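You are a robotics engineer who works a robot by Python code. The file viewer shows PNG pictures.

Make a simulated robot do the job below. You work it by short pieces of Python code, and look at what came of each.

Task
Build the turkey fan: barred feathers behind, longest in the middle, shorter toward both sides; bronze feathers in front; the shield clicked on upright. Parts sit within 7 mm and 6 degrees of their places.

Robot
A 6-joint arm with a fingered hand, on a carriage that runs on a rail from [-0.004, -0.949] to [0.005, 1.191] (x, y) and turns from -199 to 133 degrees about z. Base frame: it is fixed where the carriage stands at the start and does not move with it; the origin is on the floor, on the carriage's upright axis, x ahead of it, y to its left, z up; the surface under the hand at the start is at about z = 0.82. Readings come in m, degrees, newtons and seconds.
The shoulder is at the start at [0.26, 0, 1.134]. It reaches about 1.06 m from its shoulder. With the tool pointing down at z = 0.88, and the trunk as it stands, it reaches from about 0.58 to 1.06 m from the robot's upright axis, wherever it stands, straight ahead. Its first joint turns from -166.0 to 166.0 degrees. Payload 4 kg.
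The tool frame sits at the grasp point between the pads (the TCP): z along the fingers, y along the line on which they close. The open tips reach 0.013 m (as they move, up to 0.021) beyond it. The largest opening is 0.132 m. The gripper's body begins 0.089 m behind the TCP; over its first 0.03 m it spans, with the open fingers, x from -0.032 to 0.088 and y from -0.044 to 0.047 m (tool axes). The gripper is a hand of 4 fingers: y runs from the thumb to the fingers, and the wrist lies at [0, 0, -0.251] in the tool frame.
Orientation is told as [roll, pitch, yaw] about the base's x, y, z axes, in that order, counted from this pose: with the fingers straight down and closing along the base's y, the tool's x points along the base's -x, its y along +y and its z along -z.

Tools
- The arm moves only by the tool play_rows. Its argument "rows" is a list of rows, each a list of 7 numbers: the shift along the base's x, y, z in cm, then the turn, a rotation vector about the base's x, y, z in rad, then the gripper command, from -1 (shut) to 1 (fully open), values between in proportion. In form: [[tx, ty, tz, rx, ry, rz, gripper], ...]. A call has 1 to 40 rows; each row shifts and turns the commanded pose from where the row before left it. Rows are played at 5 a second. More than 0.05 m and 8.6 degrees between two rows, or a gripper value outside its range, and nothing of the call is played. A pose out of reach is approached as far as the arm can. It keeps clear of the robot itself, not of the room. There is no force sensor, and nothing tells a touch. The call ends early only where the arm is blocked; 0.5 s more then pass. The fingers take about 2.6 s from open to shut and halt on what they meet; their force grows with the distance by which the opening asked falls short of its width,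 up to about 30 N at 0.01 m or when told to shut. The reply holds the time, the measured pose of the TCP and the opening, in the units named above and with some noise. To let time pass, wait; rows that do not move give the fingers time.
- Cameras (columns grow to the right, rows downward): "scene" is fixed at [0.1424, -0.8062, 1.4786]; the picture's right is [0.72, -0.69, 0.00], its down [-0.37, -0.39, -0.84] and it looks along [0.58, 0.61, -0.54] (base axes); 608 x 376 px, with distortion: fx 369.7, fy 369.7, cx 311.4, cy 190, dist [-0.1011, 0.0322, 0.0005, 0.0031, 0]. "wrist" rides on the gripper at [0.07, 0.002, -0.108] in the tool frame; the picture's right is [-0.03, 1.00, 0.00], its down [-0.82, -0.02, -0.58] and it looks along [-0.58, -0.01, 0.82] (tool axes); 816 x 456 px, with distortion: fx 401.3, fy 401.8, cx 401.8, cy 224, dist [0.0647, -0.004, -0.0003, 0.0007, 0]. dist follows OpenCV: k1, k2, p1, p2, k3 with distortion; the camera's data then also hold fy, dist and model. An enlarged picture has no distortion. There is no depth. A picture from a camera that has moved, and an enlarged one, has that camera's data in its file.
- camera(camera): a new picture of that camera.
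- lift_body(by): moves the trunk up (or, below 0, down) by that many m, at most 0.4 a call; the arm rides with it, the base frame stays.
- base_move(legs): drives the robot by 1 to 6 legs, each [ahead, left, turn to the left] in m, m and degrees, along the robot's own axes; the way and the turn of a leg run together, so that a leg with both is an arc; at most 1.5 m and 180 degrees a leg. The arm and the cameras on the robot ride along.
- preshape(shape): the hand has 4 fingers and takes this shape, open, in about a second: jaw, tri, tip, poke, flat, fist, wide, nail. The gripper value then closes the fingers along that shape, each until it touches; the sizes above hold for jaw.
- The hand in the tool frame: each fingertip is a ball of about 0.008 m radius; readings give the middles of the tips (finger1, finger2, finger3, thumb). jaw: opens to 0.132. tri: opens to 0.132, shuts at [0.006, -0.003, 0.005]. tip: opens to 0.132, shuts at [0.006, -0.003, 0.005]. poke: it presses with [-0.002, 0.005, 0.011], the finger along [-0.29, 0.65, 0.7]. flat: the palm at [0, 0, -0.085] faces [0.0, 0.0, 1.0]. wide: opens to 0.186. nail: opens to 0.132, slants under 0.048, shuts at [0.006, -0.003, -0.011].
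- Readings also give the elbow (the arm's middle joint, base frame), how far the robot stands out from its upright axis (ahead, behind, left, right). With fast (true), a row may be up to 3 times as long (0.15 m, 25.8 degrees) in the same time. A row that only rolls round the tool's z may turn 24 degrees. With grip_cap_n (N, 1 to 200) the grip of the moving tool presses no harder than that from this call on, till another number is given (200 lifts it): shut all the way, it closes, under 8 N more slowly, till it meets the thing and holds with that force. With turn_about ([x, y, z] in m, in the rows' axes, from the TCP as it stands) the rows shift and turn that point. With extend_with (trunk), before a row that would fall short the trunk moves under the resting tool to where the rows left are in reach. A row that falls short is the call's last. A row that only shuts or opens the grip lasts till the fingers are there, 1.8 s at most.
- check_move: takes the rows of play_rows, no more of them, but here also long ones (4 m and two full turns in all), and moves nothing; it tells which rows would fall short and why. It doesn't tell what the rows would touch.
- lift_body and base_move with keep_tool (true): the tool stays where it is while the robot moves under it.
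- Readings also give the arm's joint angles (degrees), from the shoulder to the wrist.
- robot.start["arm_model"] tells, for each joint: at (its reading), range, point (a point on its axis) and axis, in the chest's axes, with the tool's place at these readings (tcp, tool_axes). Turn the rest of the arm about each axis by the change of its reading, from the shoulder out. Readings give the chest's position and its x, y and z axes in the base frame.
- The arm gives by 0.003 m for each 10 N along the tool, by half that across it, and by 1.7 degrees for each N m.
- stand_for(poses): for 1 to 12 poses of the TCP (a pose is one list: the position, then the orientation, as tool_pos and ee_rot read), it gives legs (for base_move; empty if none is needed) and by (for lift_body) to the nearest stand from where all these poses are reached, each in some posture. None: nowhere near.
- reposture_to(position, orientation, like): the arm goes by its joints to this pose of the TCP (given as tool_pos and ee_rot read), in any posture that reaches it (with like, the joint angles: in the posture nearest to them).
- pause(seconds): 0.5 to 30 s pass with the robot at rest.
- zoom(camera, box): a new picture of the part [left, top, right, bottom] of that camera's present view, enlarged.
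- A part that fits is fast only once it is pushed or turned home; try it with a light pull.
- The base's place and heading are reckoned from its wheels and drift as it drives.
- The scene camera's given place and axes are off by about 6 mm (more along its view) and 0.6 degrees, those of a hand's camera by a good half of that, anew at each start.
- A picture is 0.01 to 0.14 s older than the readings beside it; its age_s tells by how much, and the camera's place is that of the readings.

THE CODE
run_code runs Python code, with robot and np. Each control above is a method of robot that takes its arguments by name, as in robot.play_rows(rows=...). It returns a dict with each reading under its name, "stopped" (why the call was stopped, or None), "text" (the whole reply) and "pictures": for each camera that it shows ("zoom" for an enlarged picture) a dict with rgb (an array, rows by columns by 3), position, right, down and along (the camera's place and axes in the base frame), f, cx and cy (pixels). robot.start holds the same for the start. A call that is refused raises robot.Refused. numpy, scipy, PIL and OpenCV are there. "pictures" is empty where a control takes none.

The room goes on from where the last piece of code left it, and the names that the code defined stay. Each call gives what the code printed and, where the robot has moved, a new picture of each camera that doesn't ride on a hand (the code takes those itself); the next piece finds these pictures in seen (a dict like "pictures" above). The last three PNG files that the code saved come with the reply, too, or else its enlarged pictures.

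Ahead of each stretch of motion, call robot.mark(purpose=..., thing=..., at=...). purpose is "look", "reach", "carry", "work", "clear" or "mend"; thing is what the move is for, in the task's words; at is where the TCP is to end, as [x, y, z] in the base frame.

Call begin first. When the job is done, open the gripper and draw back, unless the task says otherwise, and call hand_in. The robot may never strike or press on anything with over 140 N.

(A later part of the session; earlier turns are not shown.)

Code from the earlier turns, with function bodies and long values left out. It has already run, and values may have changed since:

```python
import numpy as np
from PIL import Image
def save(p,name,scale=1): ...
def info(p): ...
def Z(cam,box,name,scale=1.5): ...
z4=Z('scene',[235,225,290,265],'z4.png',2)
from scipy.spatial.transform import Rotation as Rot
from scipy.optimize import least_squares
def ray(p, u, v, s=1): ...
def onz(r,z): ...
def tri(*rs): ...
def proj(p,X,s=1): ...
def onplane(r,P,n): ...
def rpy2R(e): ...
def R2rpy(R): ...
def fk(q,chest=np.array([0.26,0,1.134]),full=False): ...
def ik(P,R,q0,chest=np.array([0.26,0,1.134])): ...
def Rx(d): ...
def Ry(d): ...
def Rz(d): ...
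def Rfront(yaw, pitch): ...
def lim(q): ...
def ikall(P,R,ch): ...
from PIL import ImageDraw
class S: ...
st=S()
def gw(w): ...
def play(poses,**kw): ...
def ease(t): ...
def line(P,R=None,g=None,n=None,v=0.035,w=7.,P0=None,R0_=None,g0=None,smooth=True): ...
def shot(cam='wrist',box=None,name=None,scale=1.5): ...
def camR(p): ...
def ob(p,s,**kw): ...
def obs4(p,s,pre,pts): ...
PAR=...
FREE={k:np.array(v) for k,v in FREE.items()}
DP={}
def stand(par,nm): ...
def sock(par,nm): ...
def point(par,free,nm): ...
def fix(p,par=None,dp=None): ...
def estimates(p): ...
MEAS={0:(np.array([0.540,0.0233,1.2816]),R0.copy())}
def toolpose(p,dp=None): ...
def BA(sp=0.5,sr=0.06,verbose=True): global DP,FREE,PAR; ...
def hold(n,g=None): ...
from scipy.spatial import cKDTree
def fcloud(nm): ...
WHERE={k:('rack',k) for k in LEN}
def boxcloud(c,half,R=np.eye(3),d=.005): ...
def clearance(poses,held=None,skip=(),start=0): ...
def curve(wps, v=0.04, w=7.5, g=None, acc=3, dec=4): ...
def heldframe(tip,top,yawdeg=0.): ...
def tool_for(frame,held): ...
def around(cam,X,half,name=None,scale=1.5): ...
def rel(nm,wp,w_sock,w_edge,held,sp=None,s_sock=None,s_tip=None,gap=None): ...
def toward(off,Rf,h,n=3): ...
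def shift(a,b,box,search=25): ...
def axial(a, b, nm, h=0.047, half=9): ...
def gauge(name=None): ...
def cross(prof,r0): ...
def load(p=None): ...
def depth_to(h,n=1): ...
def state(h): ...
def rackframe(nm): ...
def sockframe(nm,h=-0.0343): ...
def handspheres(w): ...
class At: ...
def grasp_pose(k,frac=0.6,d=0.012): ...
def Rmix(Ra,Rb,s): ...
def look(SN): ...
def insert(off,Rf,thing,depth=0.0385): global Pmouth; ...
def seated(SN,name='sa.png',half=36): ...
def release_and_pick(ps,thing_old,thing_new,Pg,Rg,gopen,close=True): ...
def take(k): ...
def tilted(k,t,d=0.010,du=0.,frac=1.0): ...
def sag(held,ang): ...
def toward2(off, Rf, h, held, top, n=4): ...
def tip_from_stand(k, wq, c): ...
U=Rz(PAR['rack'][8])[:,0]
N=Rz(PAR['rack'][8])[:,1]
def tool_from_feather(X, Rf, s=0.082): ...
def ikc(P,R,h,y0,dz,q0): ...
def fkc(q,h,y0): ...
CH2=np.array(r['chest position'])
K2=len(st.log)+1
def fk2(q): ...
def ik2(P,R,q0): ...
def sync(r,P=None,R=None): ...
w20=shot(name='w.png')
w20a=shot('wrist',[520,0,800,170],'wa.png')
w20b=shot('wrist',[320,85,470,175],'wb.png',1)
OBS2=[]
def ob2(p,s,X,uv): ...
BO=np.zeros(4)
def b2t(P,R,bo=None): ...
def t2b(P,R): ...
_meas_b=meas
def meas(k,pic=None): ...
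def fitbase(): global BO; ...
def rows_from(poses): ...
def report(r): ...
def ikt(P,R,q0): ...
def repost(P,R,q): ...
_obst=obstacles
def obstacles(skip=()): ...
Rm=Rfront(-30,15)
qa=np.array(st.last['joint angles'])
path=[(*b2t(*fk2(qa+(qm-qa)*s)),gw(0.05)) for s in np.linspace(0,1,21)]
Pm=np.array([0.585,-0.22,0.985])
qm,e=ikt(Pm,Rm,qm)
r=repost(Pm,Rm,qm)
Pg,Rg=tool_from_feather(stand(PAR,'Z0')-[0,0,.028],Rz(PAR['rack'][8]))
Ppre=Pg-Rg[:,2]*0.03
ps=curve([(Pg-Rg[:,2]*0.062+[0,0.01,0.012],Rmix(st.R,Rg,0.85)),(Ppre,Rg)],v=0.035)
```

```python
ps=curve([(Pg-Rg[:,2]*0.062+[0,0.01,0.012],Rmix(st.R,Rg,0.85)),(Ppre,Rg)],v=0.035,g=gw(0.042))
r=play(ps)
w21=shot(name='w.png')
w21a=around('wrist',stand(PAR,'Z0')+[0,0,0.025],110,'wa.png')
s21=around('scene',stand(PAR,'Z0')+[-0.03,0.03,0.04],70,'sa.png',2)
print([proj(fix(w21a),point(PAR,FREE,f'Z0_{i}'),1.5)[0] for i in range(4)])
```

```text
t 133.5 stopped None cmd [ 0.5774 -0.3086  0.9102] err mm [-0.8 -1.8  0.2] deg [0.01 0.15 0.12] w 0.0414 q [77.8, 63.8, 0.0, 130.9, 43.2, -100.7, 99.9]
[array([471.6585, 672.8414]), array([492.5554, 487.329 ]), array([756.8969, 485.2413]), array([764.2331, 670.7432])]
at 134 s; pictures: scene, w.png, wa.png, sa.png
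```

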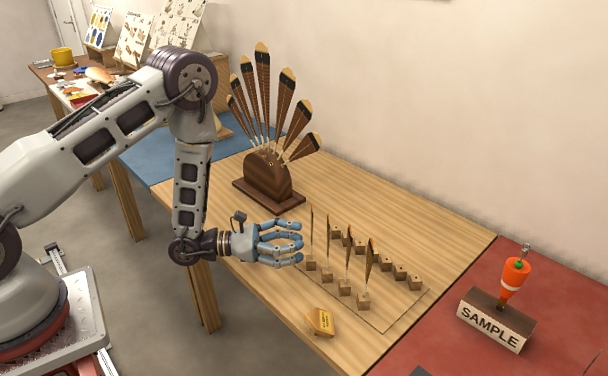

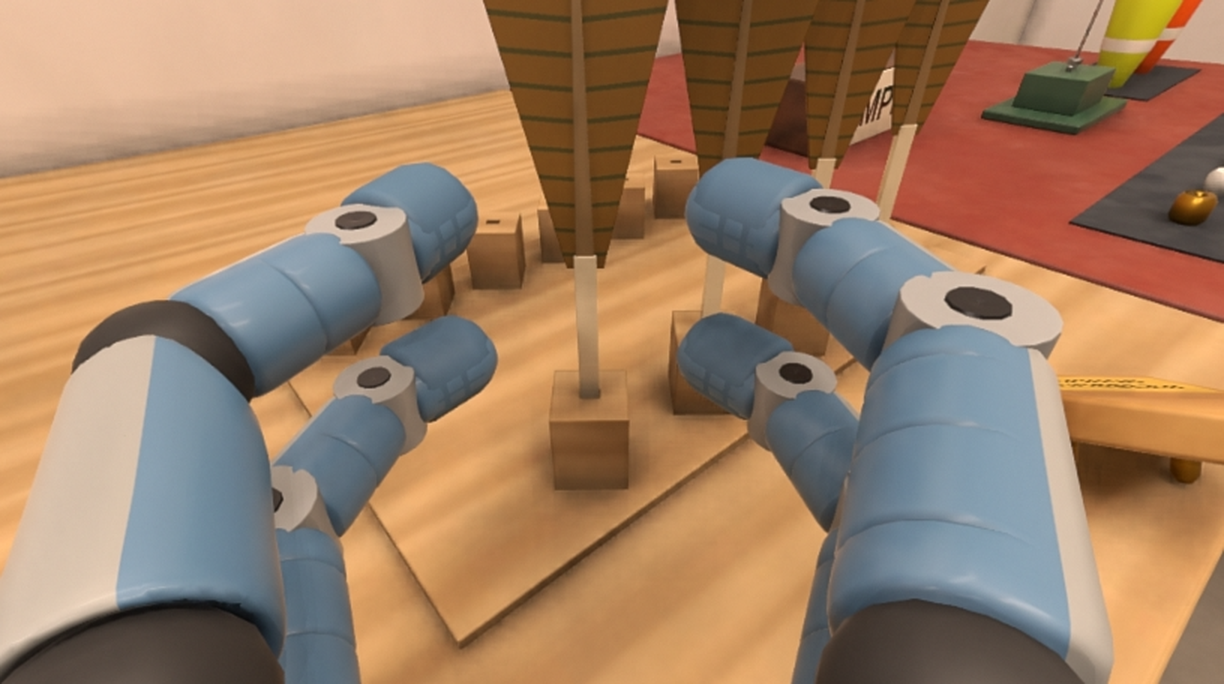

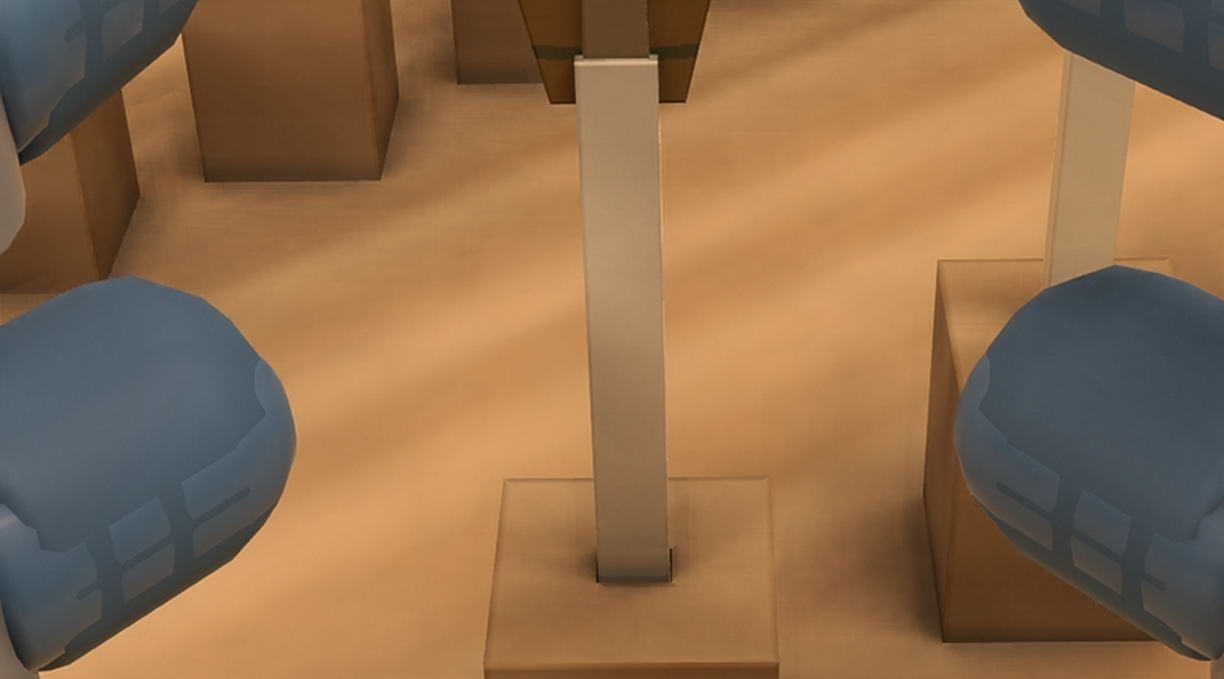

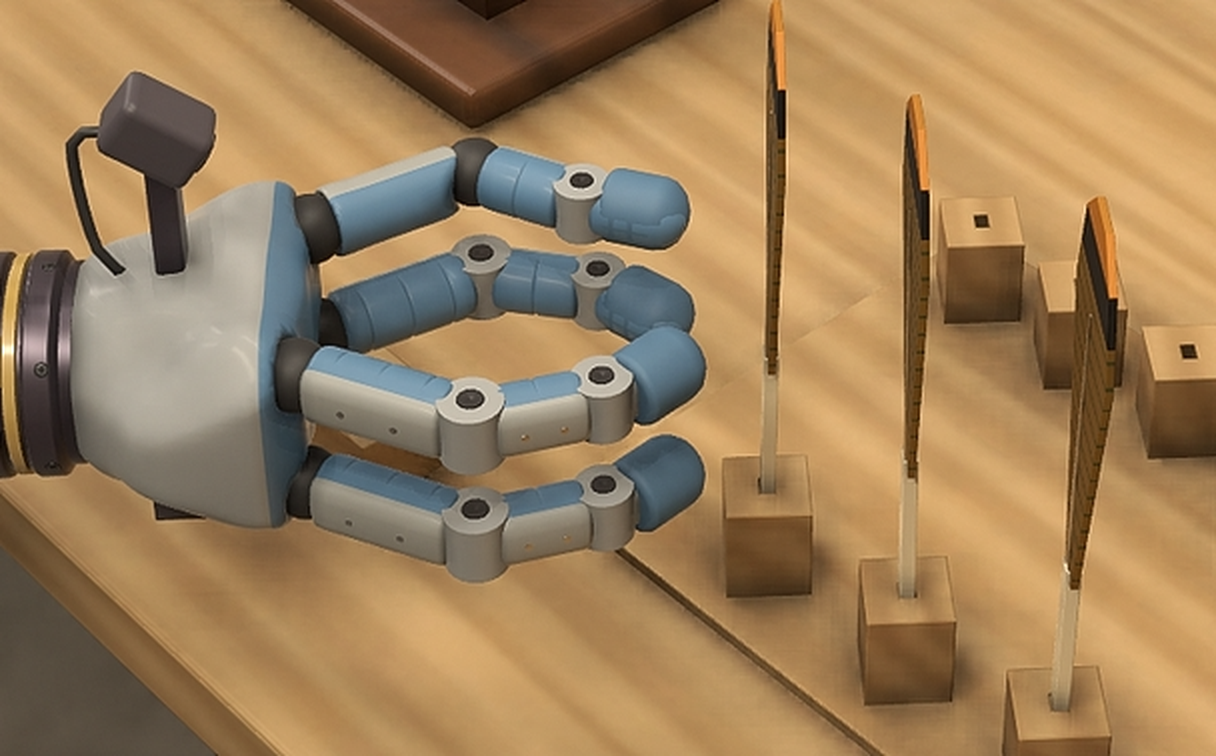

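```python
for i,q in enumerate([(484,663),(504,479),(769,477),(779,662)]): ob2(w21a,1.5,point(PAR,FREE,f'Z0_{i}'),q)
ob2(w21a,1.5,point(PAR,FREE,'Z1_1'),(938,260));ob2(w21a,1.5,point(PAR,FREE,'Z1_2'),(1170,258))
ob2(w21,1.5,stand(PAR,'B2'),(493,222));ob2(w21,1.5,stand(PAR,'B6'),(676,161))
fitbase()
P,R=toolpose(w21a);fw=fix(w21a);fs=fix(s21)
print('stand in tool',R.T@(stand(PAR,'Z0')-P)*1e3)
s21b=around('scene',stand(PAR,'Z0')+[-0.012,0.012,0.05],36,'sa.png',2);fs=fix(s21b)
im=Image.open('sa.png');dr=ImageDraw.Draw(im)
for t in [(.018,-.0287,.005),(.018,.0287,.005),(-.018,-.0287,.005),(-.018,.0287,.005)]:
    X=P+R@np.array(t);u,v=proj(fs,X,2)[0];rr=0.008*fs['f']*2/((X-fs['position'])@fs['along']);dr.ellipse([u-rr,v-rr,u+rr,v+rr],outline=(255,0,0))
for s in (0.028,0.064,0.074,0.1):
    u,v=proj(fs,stand(PAR,'Z0')+[0,0,s-0.028],2)[0];dr.line([u-4,v,u+4,v],fill=(255,0,0));dr.line([u,v-4,u,v+4],fill=(255,0,0))
im.save('sa.png')
for nm,c_ in [('foot L',(550,103)),('foot R',(687,102)),('quill at stand',(634,582))]:
    X=onplane(ray(fw,*c_,1.5),stand(PAR,'Z0')+N*(0.002 if nm[0]=='q' else 0.001),N);print(nm,R.T@(X-P)*1e3,(X-stand(PAR,'Z0'))@U*1e3,(X-stand(PAR,'Z0'))[2])
```

```text
base offset [ 0.9799  5.0021 -1.0668 -0.3721] rms 5.5341046484977685 {52: array([-0.15, -0.42, -0.51,  0.01,  0.05,  0.11]), 54: array([ 0.16,  0.49, -0.28, -0.11, -0.06, -0.13])}
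stand in tool [-53.6893  -0.6762  35.1418]
foot L [-7.531  -5.749  34.1135] 5.184350959711039 0.046146611694201756
foot R [-7.6126  4.352  34.1652] -4.91688485951105 0.04608821045746836
quill at stand [-53.7078  -0.7495  33.1414] 0.08353425103330922 -1.8508540984951694e-05
at 134 s; pictures: sa.png
```

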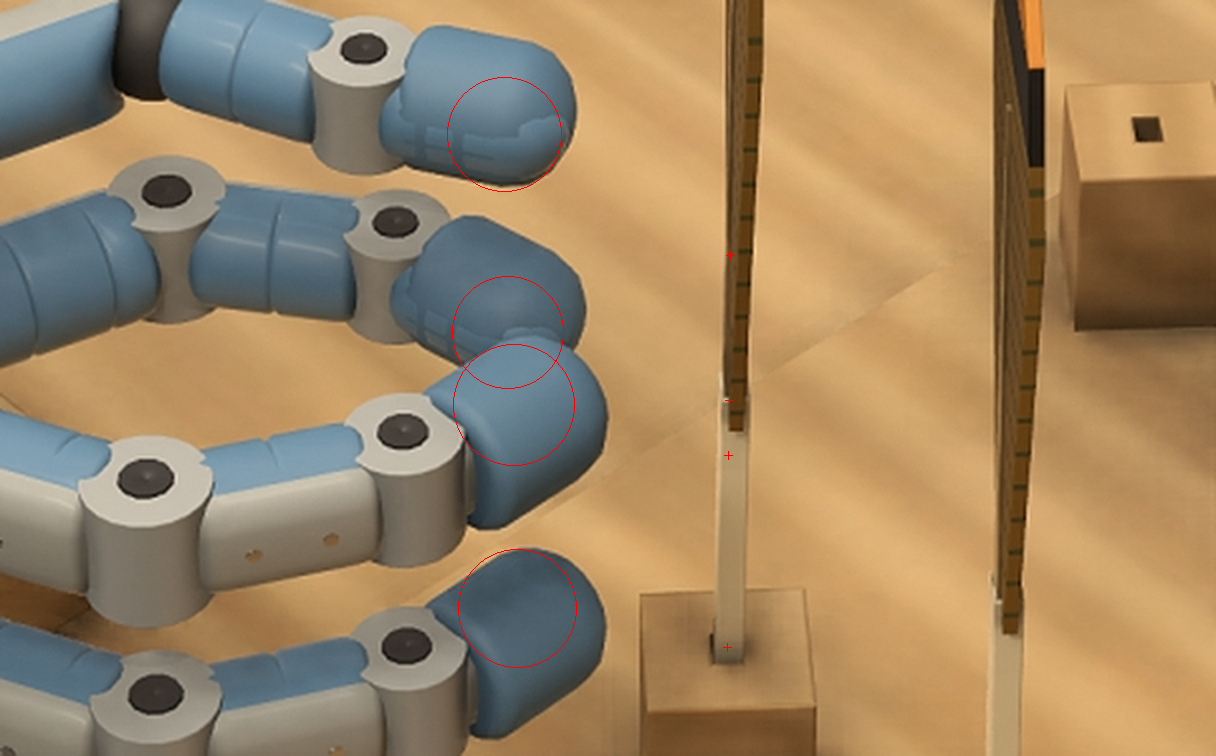

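```python
print([(proj(fix(p),X)[0]-[u,v]).round(1).tolist() for p,X,u,v in OBS2])
print(proj(fix(w21),[stand(PAR,f'B{i}') for i in range(7)],1.5))
OBS2=OBS2[:-2]
fitbase()
print([(proj(fix(p),X)[0]-[u,v]).round(1).tolist() for p,X,u,v in OBS2])
print(proj(fix(w21),[stand(PAR,f'B{i}') for i in range(7)]+[FREE['plA']],1.5))
def overlay(p,name,w_,extra=()):
    P,R=toolpose(p);fs=fix(p)
    im=Image.fromarray(p['rgb']).resize((1216,756),Image.LANCZOS);dr=ImageDraw.Draw(im)
    for sx in (-1,1):
        for sy in (-1,1):
            X=P+R@np.array([sx*.018,sy*(w_/2+.008),.005]);u,v=proj(fs,X,2)[0];rr=0.008*fs['f']*2/((X-fs['position'])@fs['along']);dr.ellipse([u-rr,v-rr,u+rr,v+rr],outline=(255,0,0))
    for X in extra:
        u,v=proj(fs,X,2)[0];dr.line([u-4,v,u+4,v],fill=(255,0,0));dr.line([u,v-4,u,v+4],fill=(255,0,0))
    im.save(name)
overlay(s21b,'sa.png',0.0414,[stand(PAR,'Z0')+[0,0,s-0.028] for s in (0.028,0.064,0.074,0.1)])
P,R=toolpose(w21a);print('stand in tool',R.T@(stand(PAR,'Z0')-P)*1e3)
```

```text
[[0.5, 0.2], [0.0, 0.2], [-0.1, -0.1], [-0.5, -0.5], [-0.3, -1.1], [-0.5, -1.3], [-1.0, -1.6], [1.5, 2.6], [2.2, 1.2], [0.5, 1.0], [-0.0, 0.3], [0.4, -0.5], [-4.1, 0.1], [-4.6, -0.5], [-1.7, 0.4], [28.4, -10.4]]
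[[314.6104 279.9488]
 [410.2223 248.9482]
 [490.4231 222.5612]
 [559.105  199.6677]
 [618.8891 179.513 ]
 [671.6069 161.5671]
 [718.5817 145.4432]]
base offset [ 0.1833  1.2774 -1.264  -0.0309] rms 0.5879932777626589 {52: array([-0.24, -0.36, -0.46,  0.03,  0.04, -0.04]), 54: array([ 0.25,  0.38, -0.47, -0.  , -0.  ,  0.03])}
[[1.2, -0.4], [0.6, 0.1], [0.3, 0.1], [-0.3, 0.1], [-0.4, -0.1], [-0.8, 0.0], [-1.4, 0.0], [0.7, 0.5], [0.6, 0.7], [0.6, 0.0], [0.6, 0.1], [-0.5, 0.2], [-1.1, -0.5], [-0.7, -0.4]]
[[316.2059 278.1815]
 [411.9516 247.4797]
 [492.4291 221.2882]
 [561.4704 198.5194]
 [621.6624 178.4392]
 [674.8156 160.5312]
 [722.24   144.4184]
 [461.4447 643.315 ]]
stand in tool [-53.2335  -0.7187  34.6783]
at 134 s; pictures: sa.png
```

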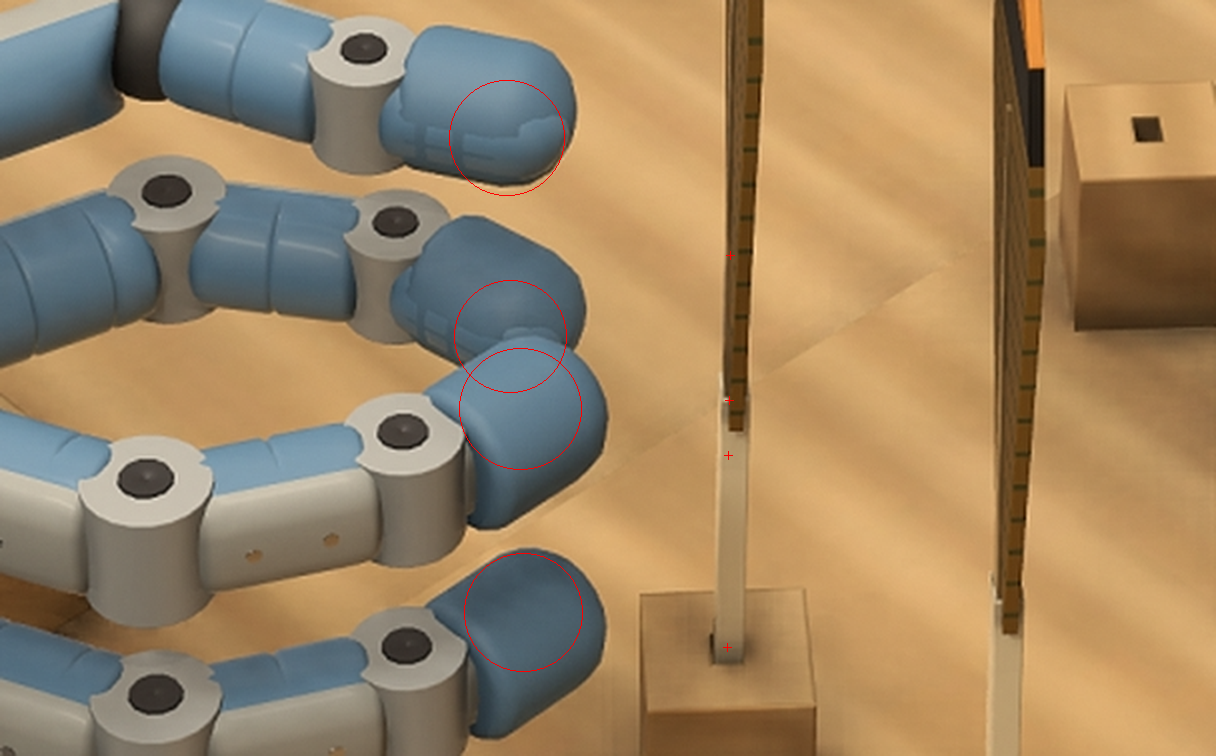

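```python
Pg=st.P+R@np.array([0.0005,-0.0007,0.0304])
robot.mark(purpose='reach',thing='bronze feather',at=Pg.tolist())
r=play(line(Pg,n=5,g=gw(0.036))+[(Pg,st.R.copy(),-1.)],grip_cap_n=15)
print(r['fingertips'])
w22=shot(name='w.png')
s22=around('scene',stand(PAR,'Z0')+[-0.012,0.012,0.05],36)
overlay(s22,'sa.png',0.006,[stand(PAR,'Z0')+[0,0,s-0.028] for s in (0.028,0.064,0.074,0.1)])
```

```text
t 136.1 stopped None cmd [ 0.6015 -0.3271  0.9103] err mm [-0.2  0.5 -0.8] deg [0.11 0.2  0.25] w 0.018 q [80.7, 63.4, 0.0, 127.5, 39.7, -98.2, 96.9]
[[0.0171, 0.02, 0.0046], [-0.018, 0.0133, 0.0044], [-0.0179, -0.0105, 0.0049], [0.0197, -0.0185, 0.0051]]
at 136 s; pictures: scene, w.png, sa.png
```

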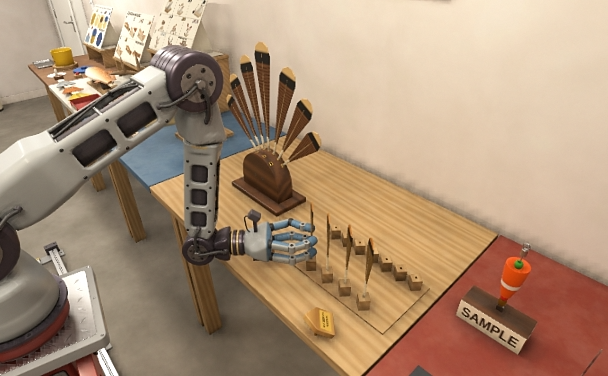

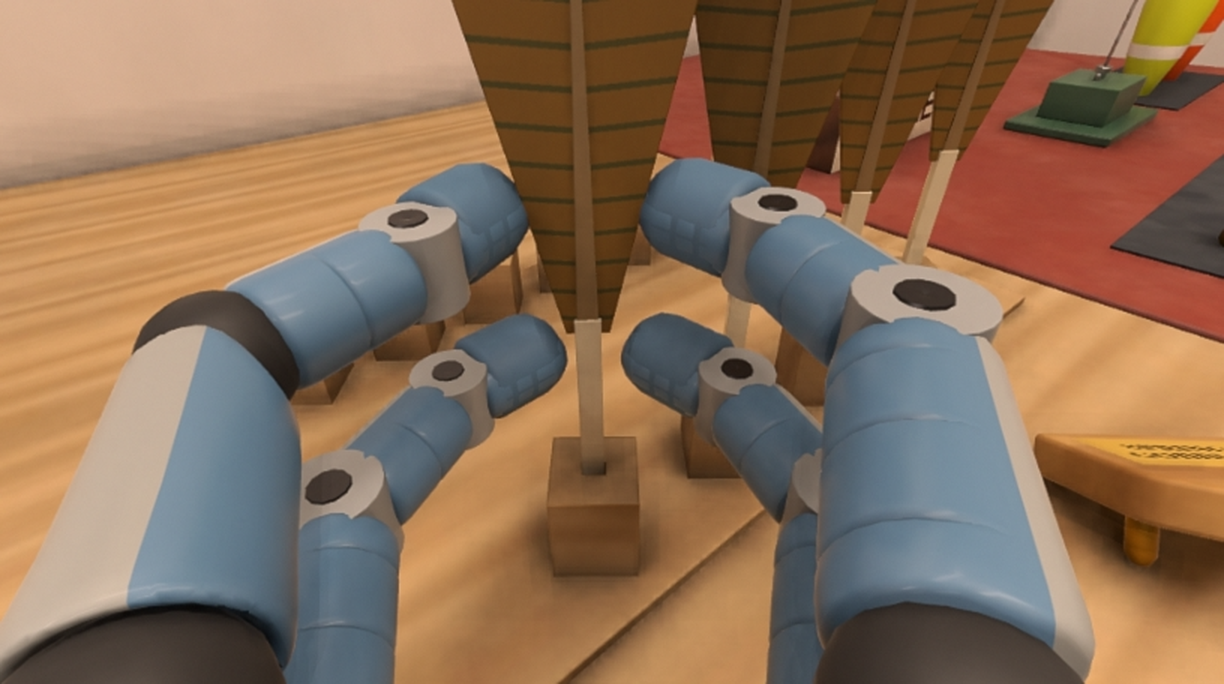

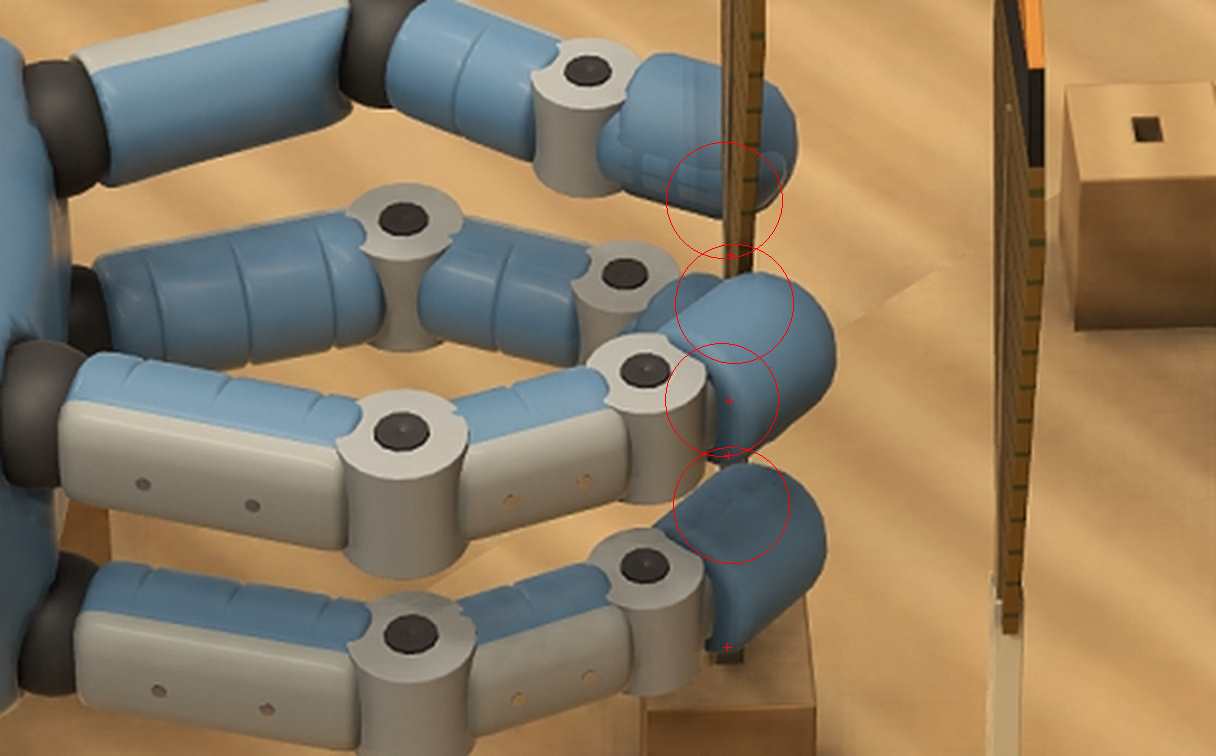

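```python
w22=shot('wrist',[290,90,490,330],'w.png')
```

```text
at 136 s; pictures: w.png
```

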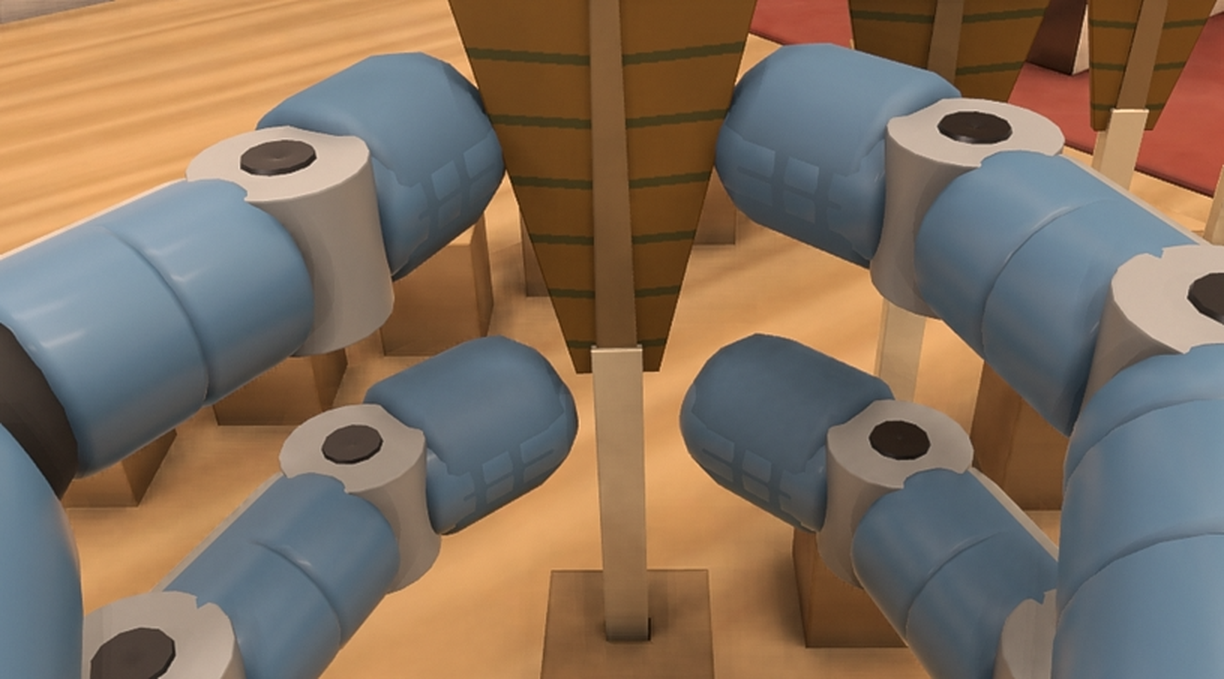

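```python
r=play(hold(2,-1.));print(r['fingertips'])
w22=shot('wrist',[290,90,490,330],'w.png')
```

```text
t 137.0 stopped None cmd [ 0.6015 -0.3271  0.9103] err mm [-0.2  0.5 -0.8] deg [0.12 0.19 0.21] w 0.0153 q [80.7, 63.4, 0.0, 127.5, 39.7, -98.2, 96.9]
[[0.0171, 0.0171, 0.0039], [-0.0172, 0.0091, 0.0038], [-0.0177, -0.0075, 0.0054], [0.018, -0.0158, 0.0041]]
at 137 s; pictures: scene, w.png
```

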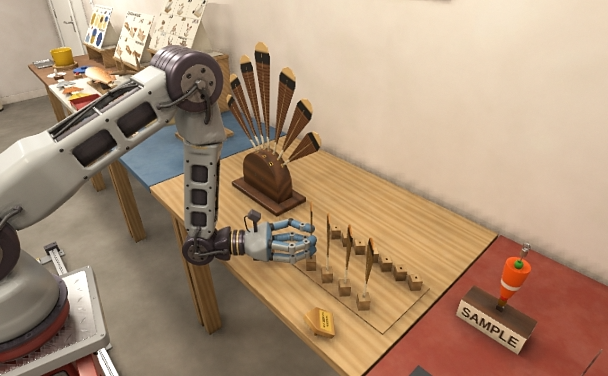

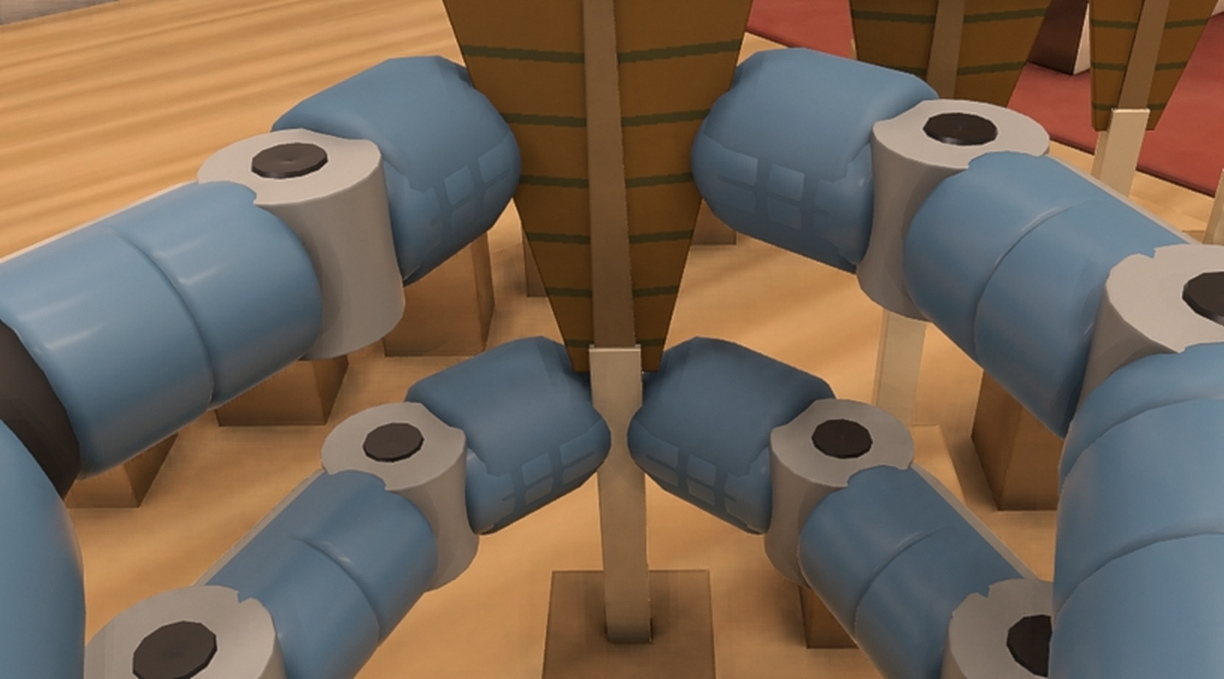

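```python
def take_front(k,dz=0.005):
    P,R=meas(len(st.log));X=stand(PAR,k)-[0,0,.028]
    tip=R.T@(X-P);print('tip in tool',tip*1e3)
    WHERE[k]=('hand',None)
    Rh=np.array([[0,0,1.],[-1,0,0],[0,-1,0]])
    return (k,np.array([tip[0],0.0005,dz]),Rh)
held=take_front('Z0',0.0058);SN='F_3'
Pt,Rt=tool_for(sockframe(SN,0.009),held);ax=sockframe(SN)[1][:,2];print(Pt,R2rpy(Rt))
P0=st.P.copy();Ra=st.R.copy()
ps=curve([(P0+[0,0,0.042],Ra),([0.625,-0.24,0.995],Rmix(Ra,Rt,0.25)),([0.655,-0.06,1.035],Rmix(Ra,Rt,0.65)),(Pt+[-0.04,-0.01,0.012],Rmix(Ra,Rt,0.98)),(Pt,Rt)],v=0.035)
clearance(ps,held,start=2);print([ikt(p,R_,st.last['joint angles'])[0].tolist() for p,R_,g in ps[::3]])
print(robot.check_move(rows=rows_from(ps))['text'])
```

```text
tip in tool [-81.1909   1.6784   5.3702]
[0.7136 0.1073 1.0308] [ 90.      57.1223 -90.1529]
19 rows; [(('held', 'stands'), 5, 2), (('held', 'mount'), 10, 18), (('hand', 'B1'), 25, 18), (('hand', 'B3'), 28, 18), (('held', 'B1'), 32, 18), (('held', 'B3'), 32, 18), (('hand', 'Z1'), 32, 2), (('held', 'Z1'), 35, 2), (('held', 'table'), 37, 2)]
[[80.6, 62.6, 0.0, 127.9, 40.0, -98.0, 96.7], [77.6, 53.8, 0.0, 132.4, 39.0, -95.8, 90.8], [68.6, 50.2, 0.0, 132.8, 37.7, -95.0, 80.4], [59.4, 47.1, 0.0, 130.9, 37.9, -91.3, 70.0], [51.2, 46.1, 0.0, 126.7, 37.4, -86.2, 59.6], [45.4, 46.4, 0.0, 119.6, 36.1, -78.8, 49.4], [47.3, 49.5, 0.0, 113.4, 34.0, -75.7, 47.7]]
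every row is in reach
fingertips at the last pose, as now bent (base frame): [[0.717, 0.102, 1.056], [0.717, 0.089, 1.022], [0.718, 0.103, 1.012], [0.717, 0.13, 1.038]]
at 137 s; pictures: scene
```

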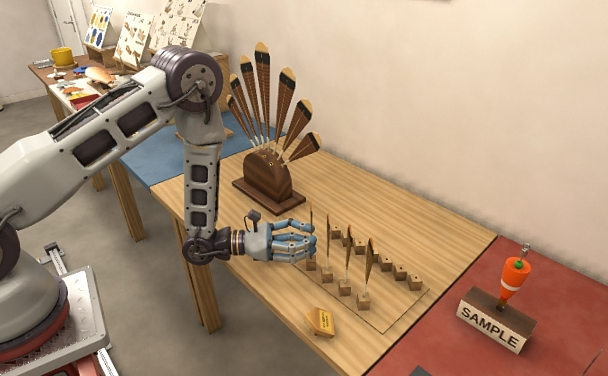

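```python
robot.mark(purpose='carry',thing='bronze feather',at=(Pt-ax*0.044).tolist())
r=play(ps);print(r['fingertips'])
def look2(SN):
    Xs=sock(PAR,SN)[0]
    return around('wrist',sockframe(SN,0.004)[0],85,'wa.png'),around('scene',Xs,30,'sa.png',2)
w23=shot(name='w.png',scale=1)
wa,sa=look2(SN)
print('pred sock',proj(fix(wa),sock(PAR,SN)[0],1.5),proj(fix(sa),sock(PAR,SN)[0],2))
```

```text
t 141.2 stopped None cmd [0.7136 0.1073 1.0308] err mm [ 0.3  0.5 -0.2] deg [0.05 0.18 0.1 ] w 0.0153 q [47.3, 49.4, 0.0, 113.4, 33.9, -75.4, 47.7]
[[0.0171, 0.0171, 0.0039], [-0.0176, 0.0098, 0.0049], [-0.0186, -0.0076, 0.0054], [0.0186, -0.0171, 0.0042]]
pred sock [[612.1044 380.2652]] [[619.8327 379.2931]]
at 141 s; pictures: scene, w.png, wa.png, sa.png
```

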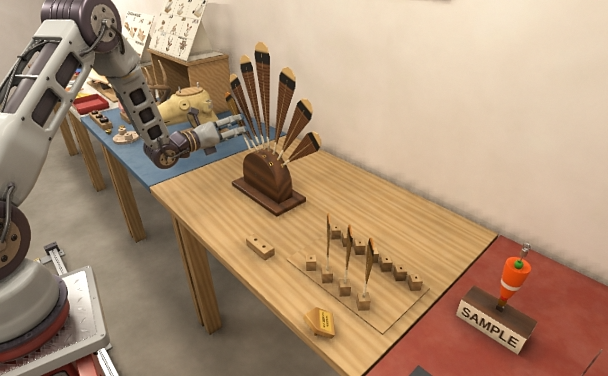

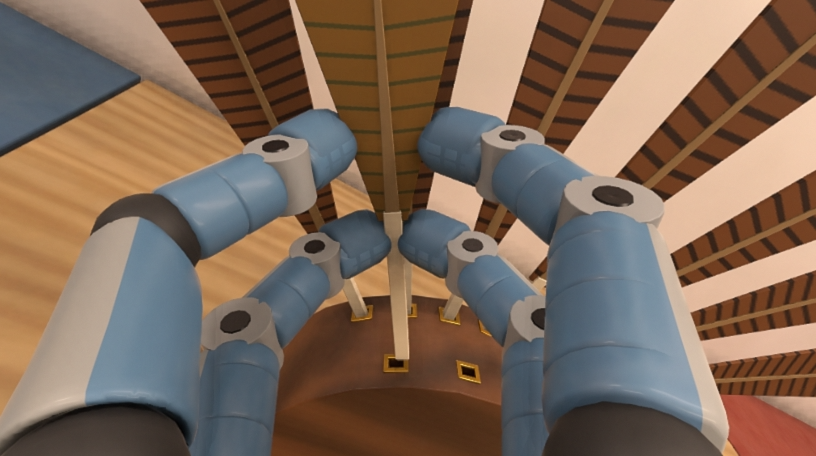

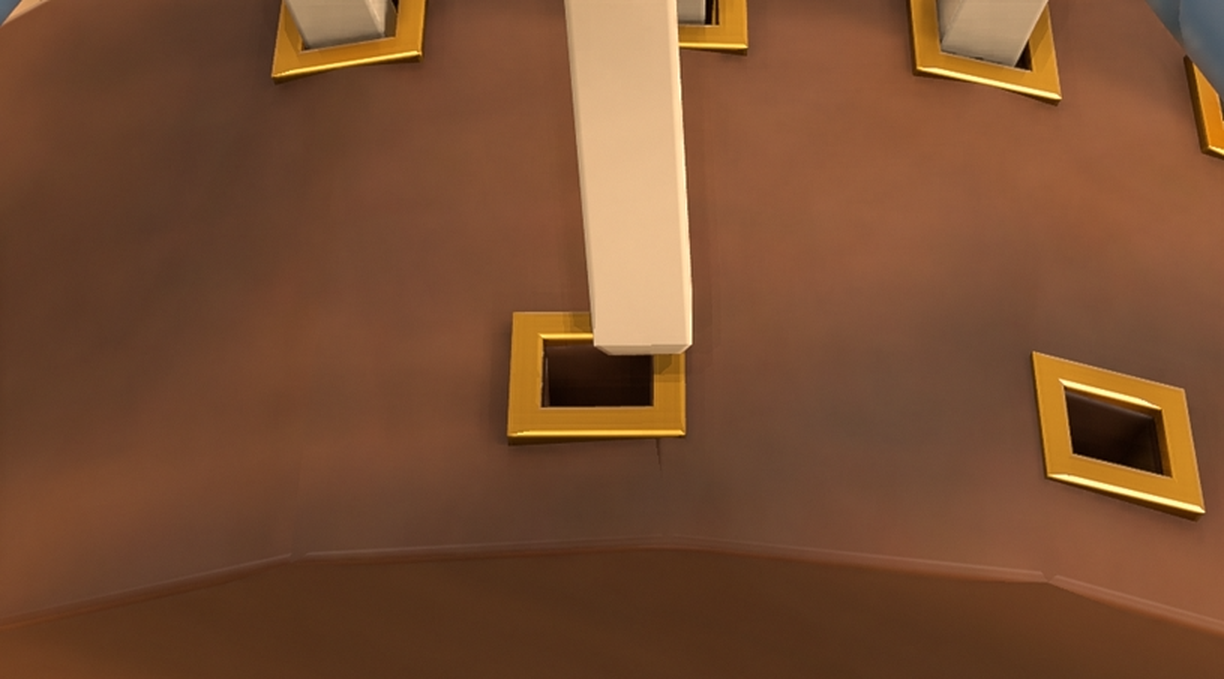

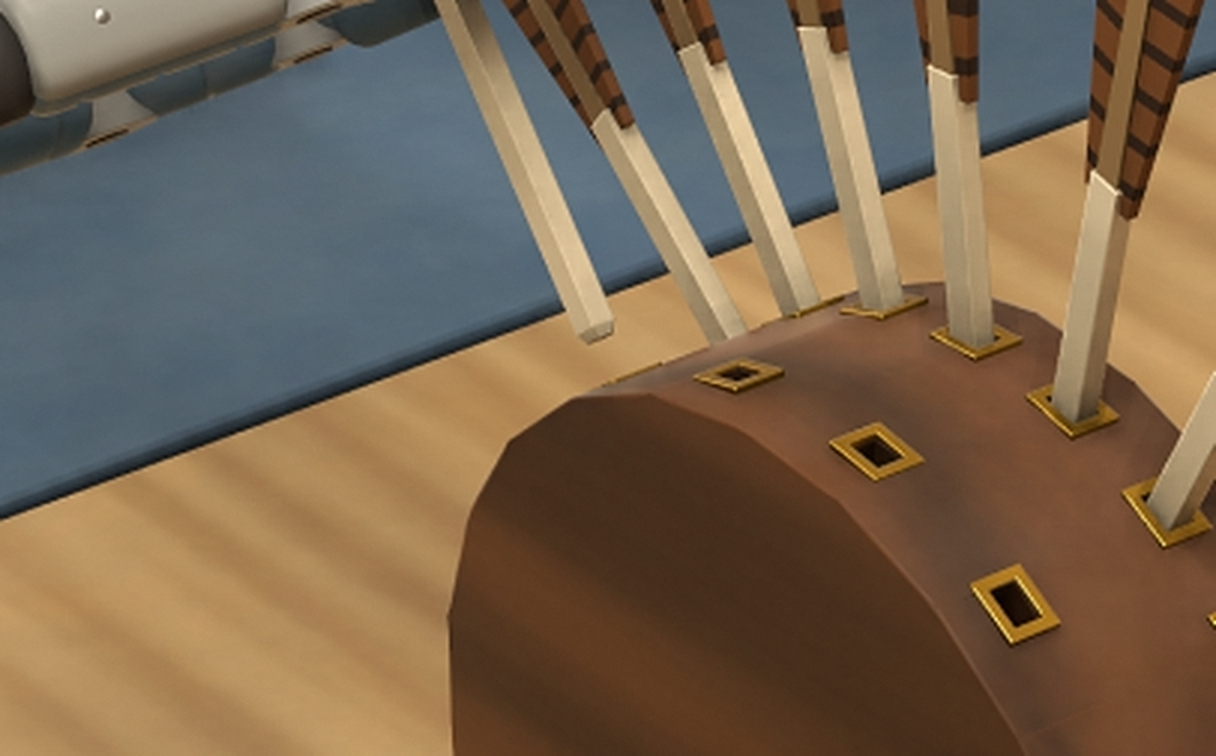

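```python
ob2(wa,1.5,sock(PAR,'F_3')[0],(598,373));ob2(wa,1.5,sock(PAR,'F_2')[0],(1116,432))
fitbase()
def rel2(nm,wp,w_sock,w_edge,held,sp=None,s_sock=None,s_tip=None):
    Xm,Rf=sockframe(nm,0);fw=fix(wp);P,R=toolpose(wp)
    Xs=onplane(ray(fw,*w_sock,1.5),Xm,Rf[:,2])
    tipk=P+R@held[1];gk=(tipk-Xm)@Rf[:,2];nh=R@held[2][:,1]
    def tipat(g): return onplane(ray(fw,*w_edge,1.5),Xm+Rf[:,2]*(g+0.0018),Rf[:,2])-nh*0.002-Rf[:,2]*0.0018
    print('sock vs model',(Rf.T@(Xs-Xm)*1e3).round(2),'gap kin',round(gk*1e3,1),'offset u,n,s',(Rf.T@(tipat(gk)-Xs)*1e3).round(2))
    g=gk
    if sp is not None:
        fs=fix(sp);d0=np.array(s_tip)-np.array(s_sock)
        gs=np.linspace(gk-.01,gk+.01,201);e=[proj(fs,tipat(x),2)[0]-proj(fs,Xs,2)[0]-d0 for x in gs]
        i=np.argmin(np.linalg.norm(e,axis=1));g=gs[i]
        print('gap scene',round(g*1e3,1),'resid px',e[i].round(1),'offset',(Rf.T@(tipat(g)-Xs)*1e3).round(2))
    print('tip in tool',R.T@(tipat(g)-P)*1e3)
    return Rf.T@(tipat(g)-Xs),Rf
off,Rf=rel2(SN,wa,(598,373),(643,345.5),held,sa,(619.8,379.3),(598,336))
```

```text
base offset [ 0.2089  0.9266 -1.3399 -0.037 ] rms 0.5850748580844678 {54: array([ 0.32,  0.71, -0.48, -0.  , -0.  ,  0.03]), 57: array([-0.07, -0.59, -0.06, -0.01,  0.  ,  0.  ])}
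sock vs model [ 0.11 -0.06  0.  ] gap kin 8.4 offset u,n,s [-3.07  3.31  8.45]
gap scene 7.1 resid px [-0.   0.5] offset [-3.05  2.38  7.15]
tip in tool [-82.4971   3.2236   3.3718]
at 141 s; pictures: none, as the robot has not moved
```

```python
def axis_from(l1,l2):
    ns=[]
    for p,s,a,b in (l1,l2):
        n=np.cross(ray(fix(p),*a,s)[1],ray(fix(p),*b,s)[1]);ns.append(n/np.linalg.norm(n))
    d=np.cross(*ns);print('plane angle',np.degrees(np.arcsin(np.linalg.norm(d))).round(1));d/=np.linalg.norm(d);return d*np.sign(d[2])
def mid_edges(p,s,v,u0,u1):
    # centre of the pale quill in row v
    I=p['rgb'].astype(float);r=int(round((v+.5)/s-.5));a,b=int(u0/s),int(u1/s)
    prof=I[max(0,r-1):r+2,a:b,1].mean(0);t=(prof.max()+np.percentile(prof,10))/2;idx=np.where(prof>t)[0];i,j=idx[0],idx[-1]
    l=i-(prof[i]-t)/(prof[i]-prof[i-1]);rr=j+(prof[j]-t)/(prof[j]-prof[j+1])
    return ((a+(l+rr)/2+.5)*s-.5,(r+.5)*s-.5)
a1,b1=mid_edges(wa,1.5,90,520,740),mid_edges(wa,1.5,290,540,740);print(a1,b1)
wz=shot('wrist',[290,0,490,380],'wb.png')
sz=around('scene',sockframe(SN,0.07)[0],62,'sb.png',2)
```

```text
(np.float64(628.6119225543479), 90.25) (np.float64(640.5272442616078), 289.75)
at 141 s; pictures: wb.png, sb.png
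```

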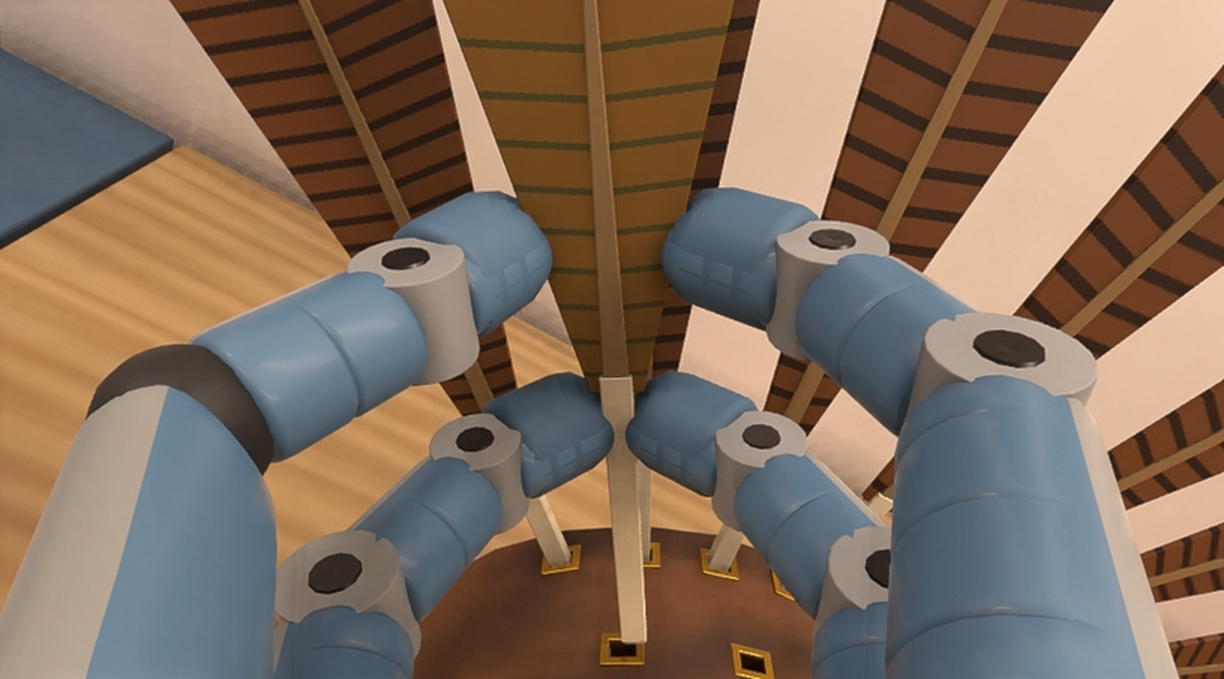

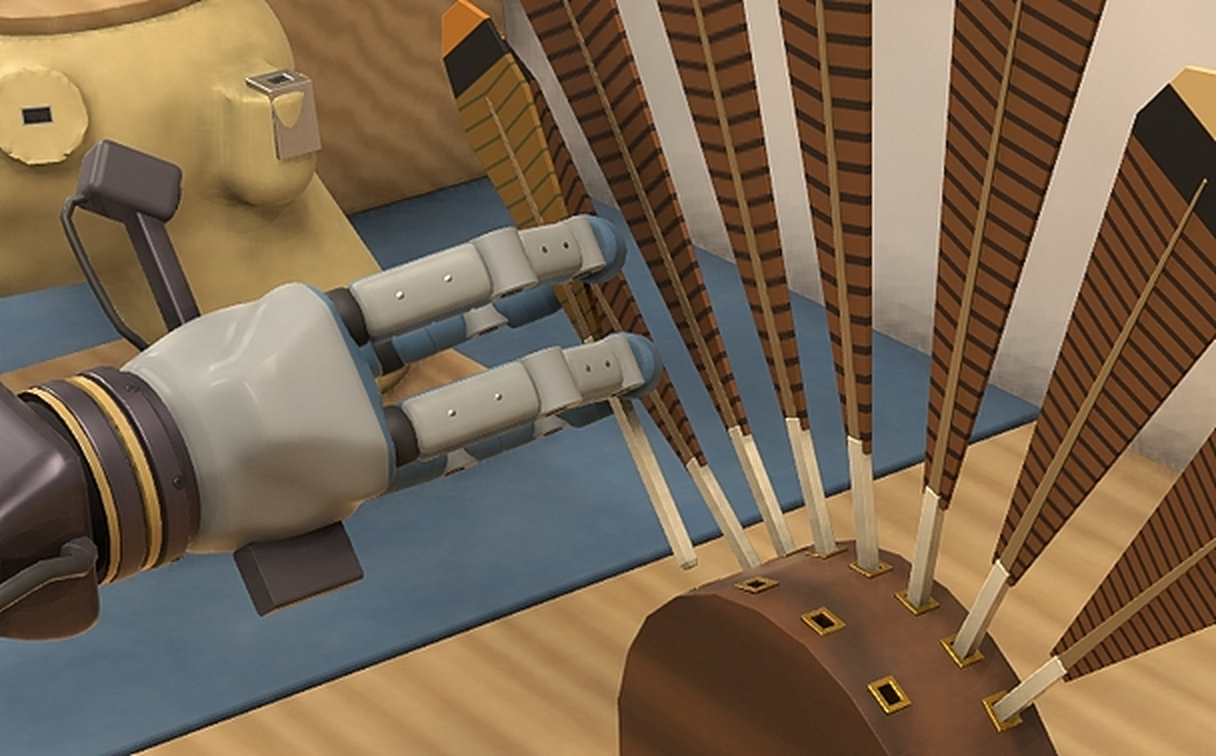

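```python
d=axis_from((wz,1.5,(591,0),(633,640)),(sz,2,(492,97),(688,566)))
P,R=meas(len(st.log));print('axis in tool',R.T@d,'in socket frame',Rf.T@d)
def toward3(off,Rf,h,d,n=4,gain=1.):
    P,R=meas(len(st.log));tipw=sockframe(SN,0)[0]+Rf@off
    rv=np.cross(d,Rf[:,2])*gain;print('turn deg',np.degrees(Rf.T@rv).round(2))
    dd=Rf@np.array([-off[0],-off[1],0]);dz=Rf[:,2]*(h-off[2]);P0=st.P.copy();out=[]
    for i in range(n):
        a=min(1,(i+1)/(n-1));Q=Rot.from_rotvec(rv*a).as_matrix()
        out.append((P0+(Q-np.eye(3))@(P-tipw)+dd*a+dz*ease((i+1)/n),Q@st.R,st.g))
    return out
ps=toward3(off,Rf,0.003,d)
```

```text
plane angle 57.2
axis in tool [ 0.9996 -0.0275  0.011 ] in socket frame [ 0.0267 -0.0128  0.9996]
turn deg [-0.73 -1.53  0.  ]
at 141 s; pictures: none, as the robot has not moved
```

```python
r=play(ps)
wa,sa=look2(SN)
print('pred sock',proj(fix(wa),sock(PAR,SN)[0],1.5),proj(fix(sa),sock(PAR,SN)[0],2))
```

```text
t 142.3 stopped None cmd [0.715  0.1054 1.0268] err mm [-1.2  0.6  0. ] deg [0.01 0.08 0.07] w 0.0154 q [47.6, 50.2, 0.0, 113.4, 33.0, -76.7, 49.8]
pred sock [[617.6194 383.1097]] [[619.8327 379.2931]]
at 142 s; pictures: scene, wa.png, sa.png
```

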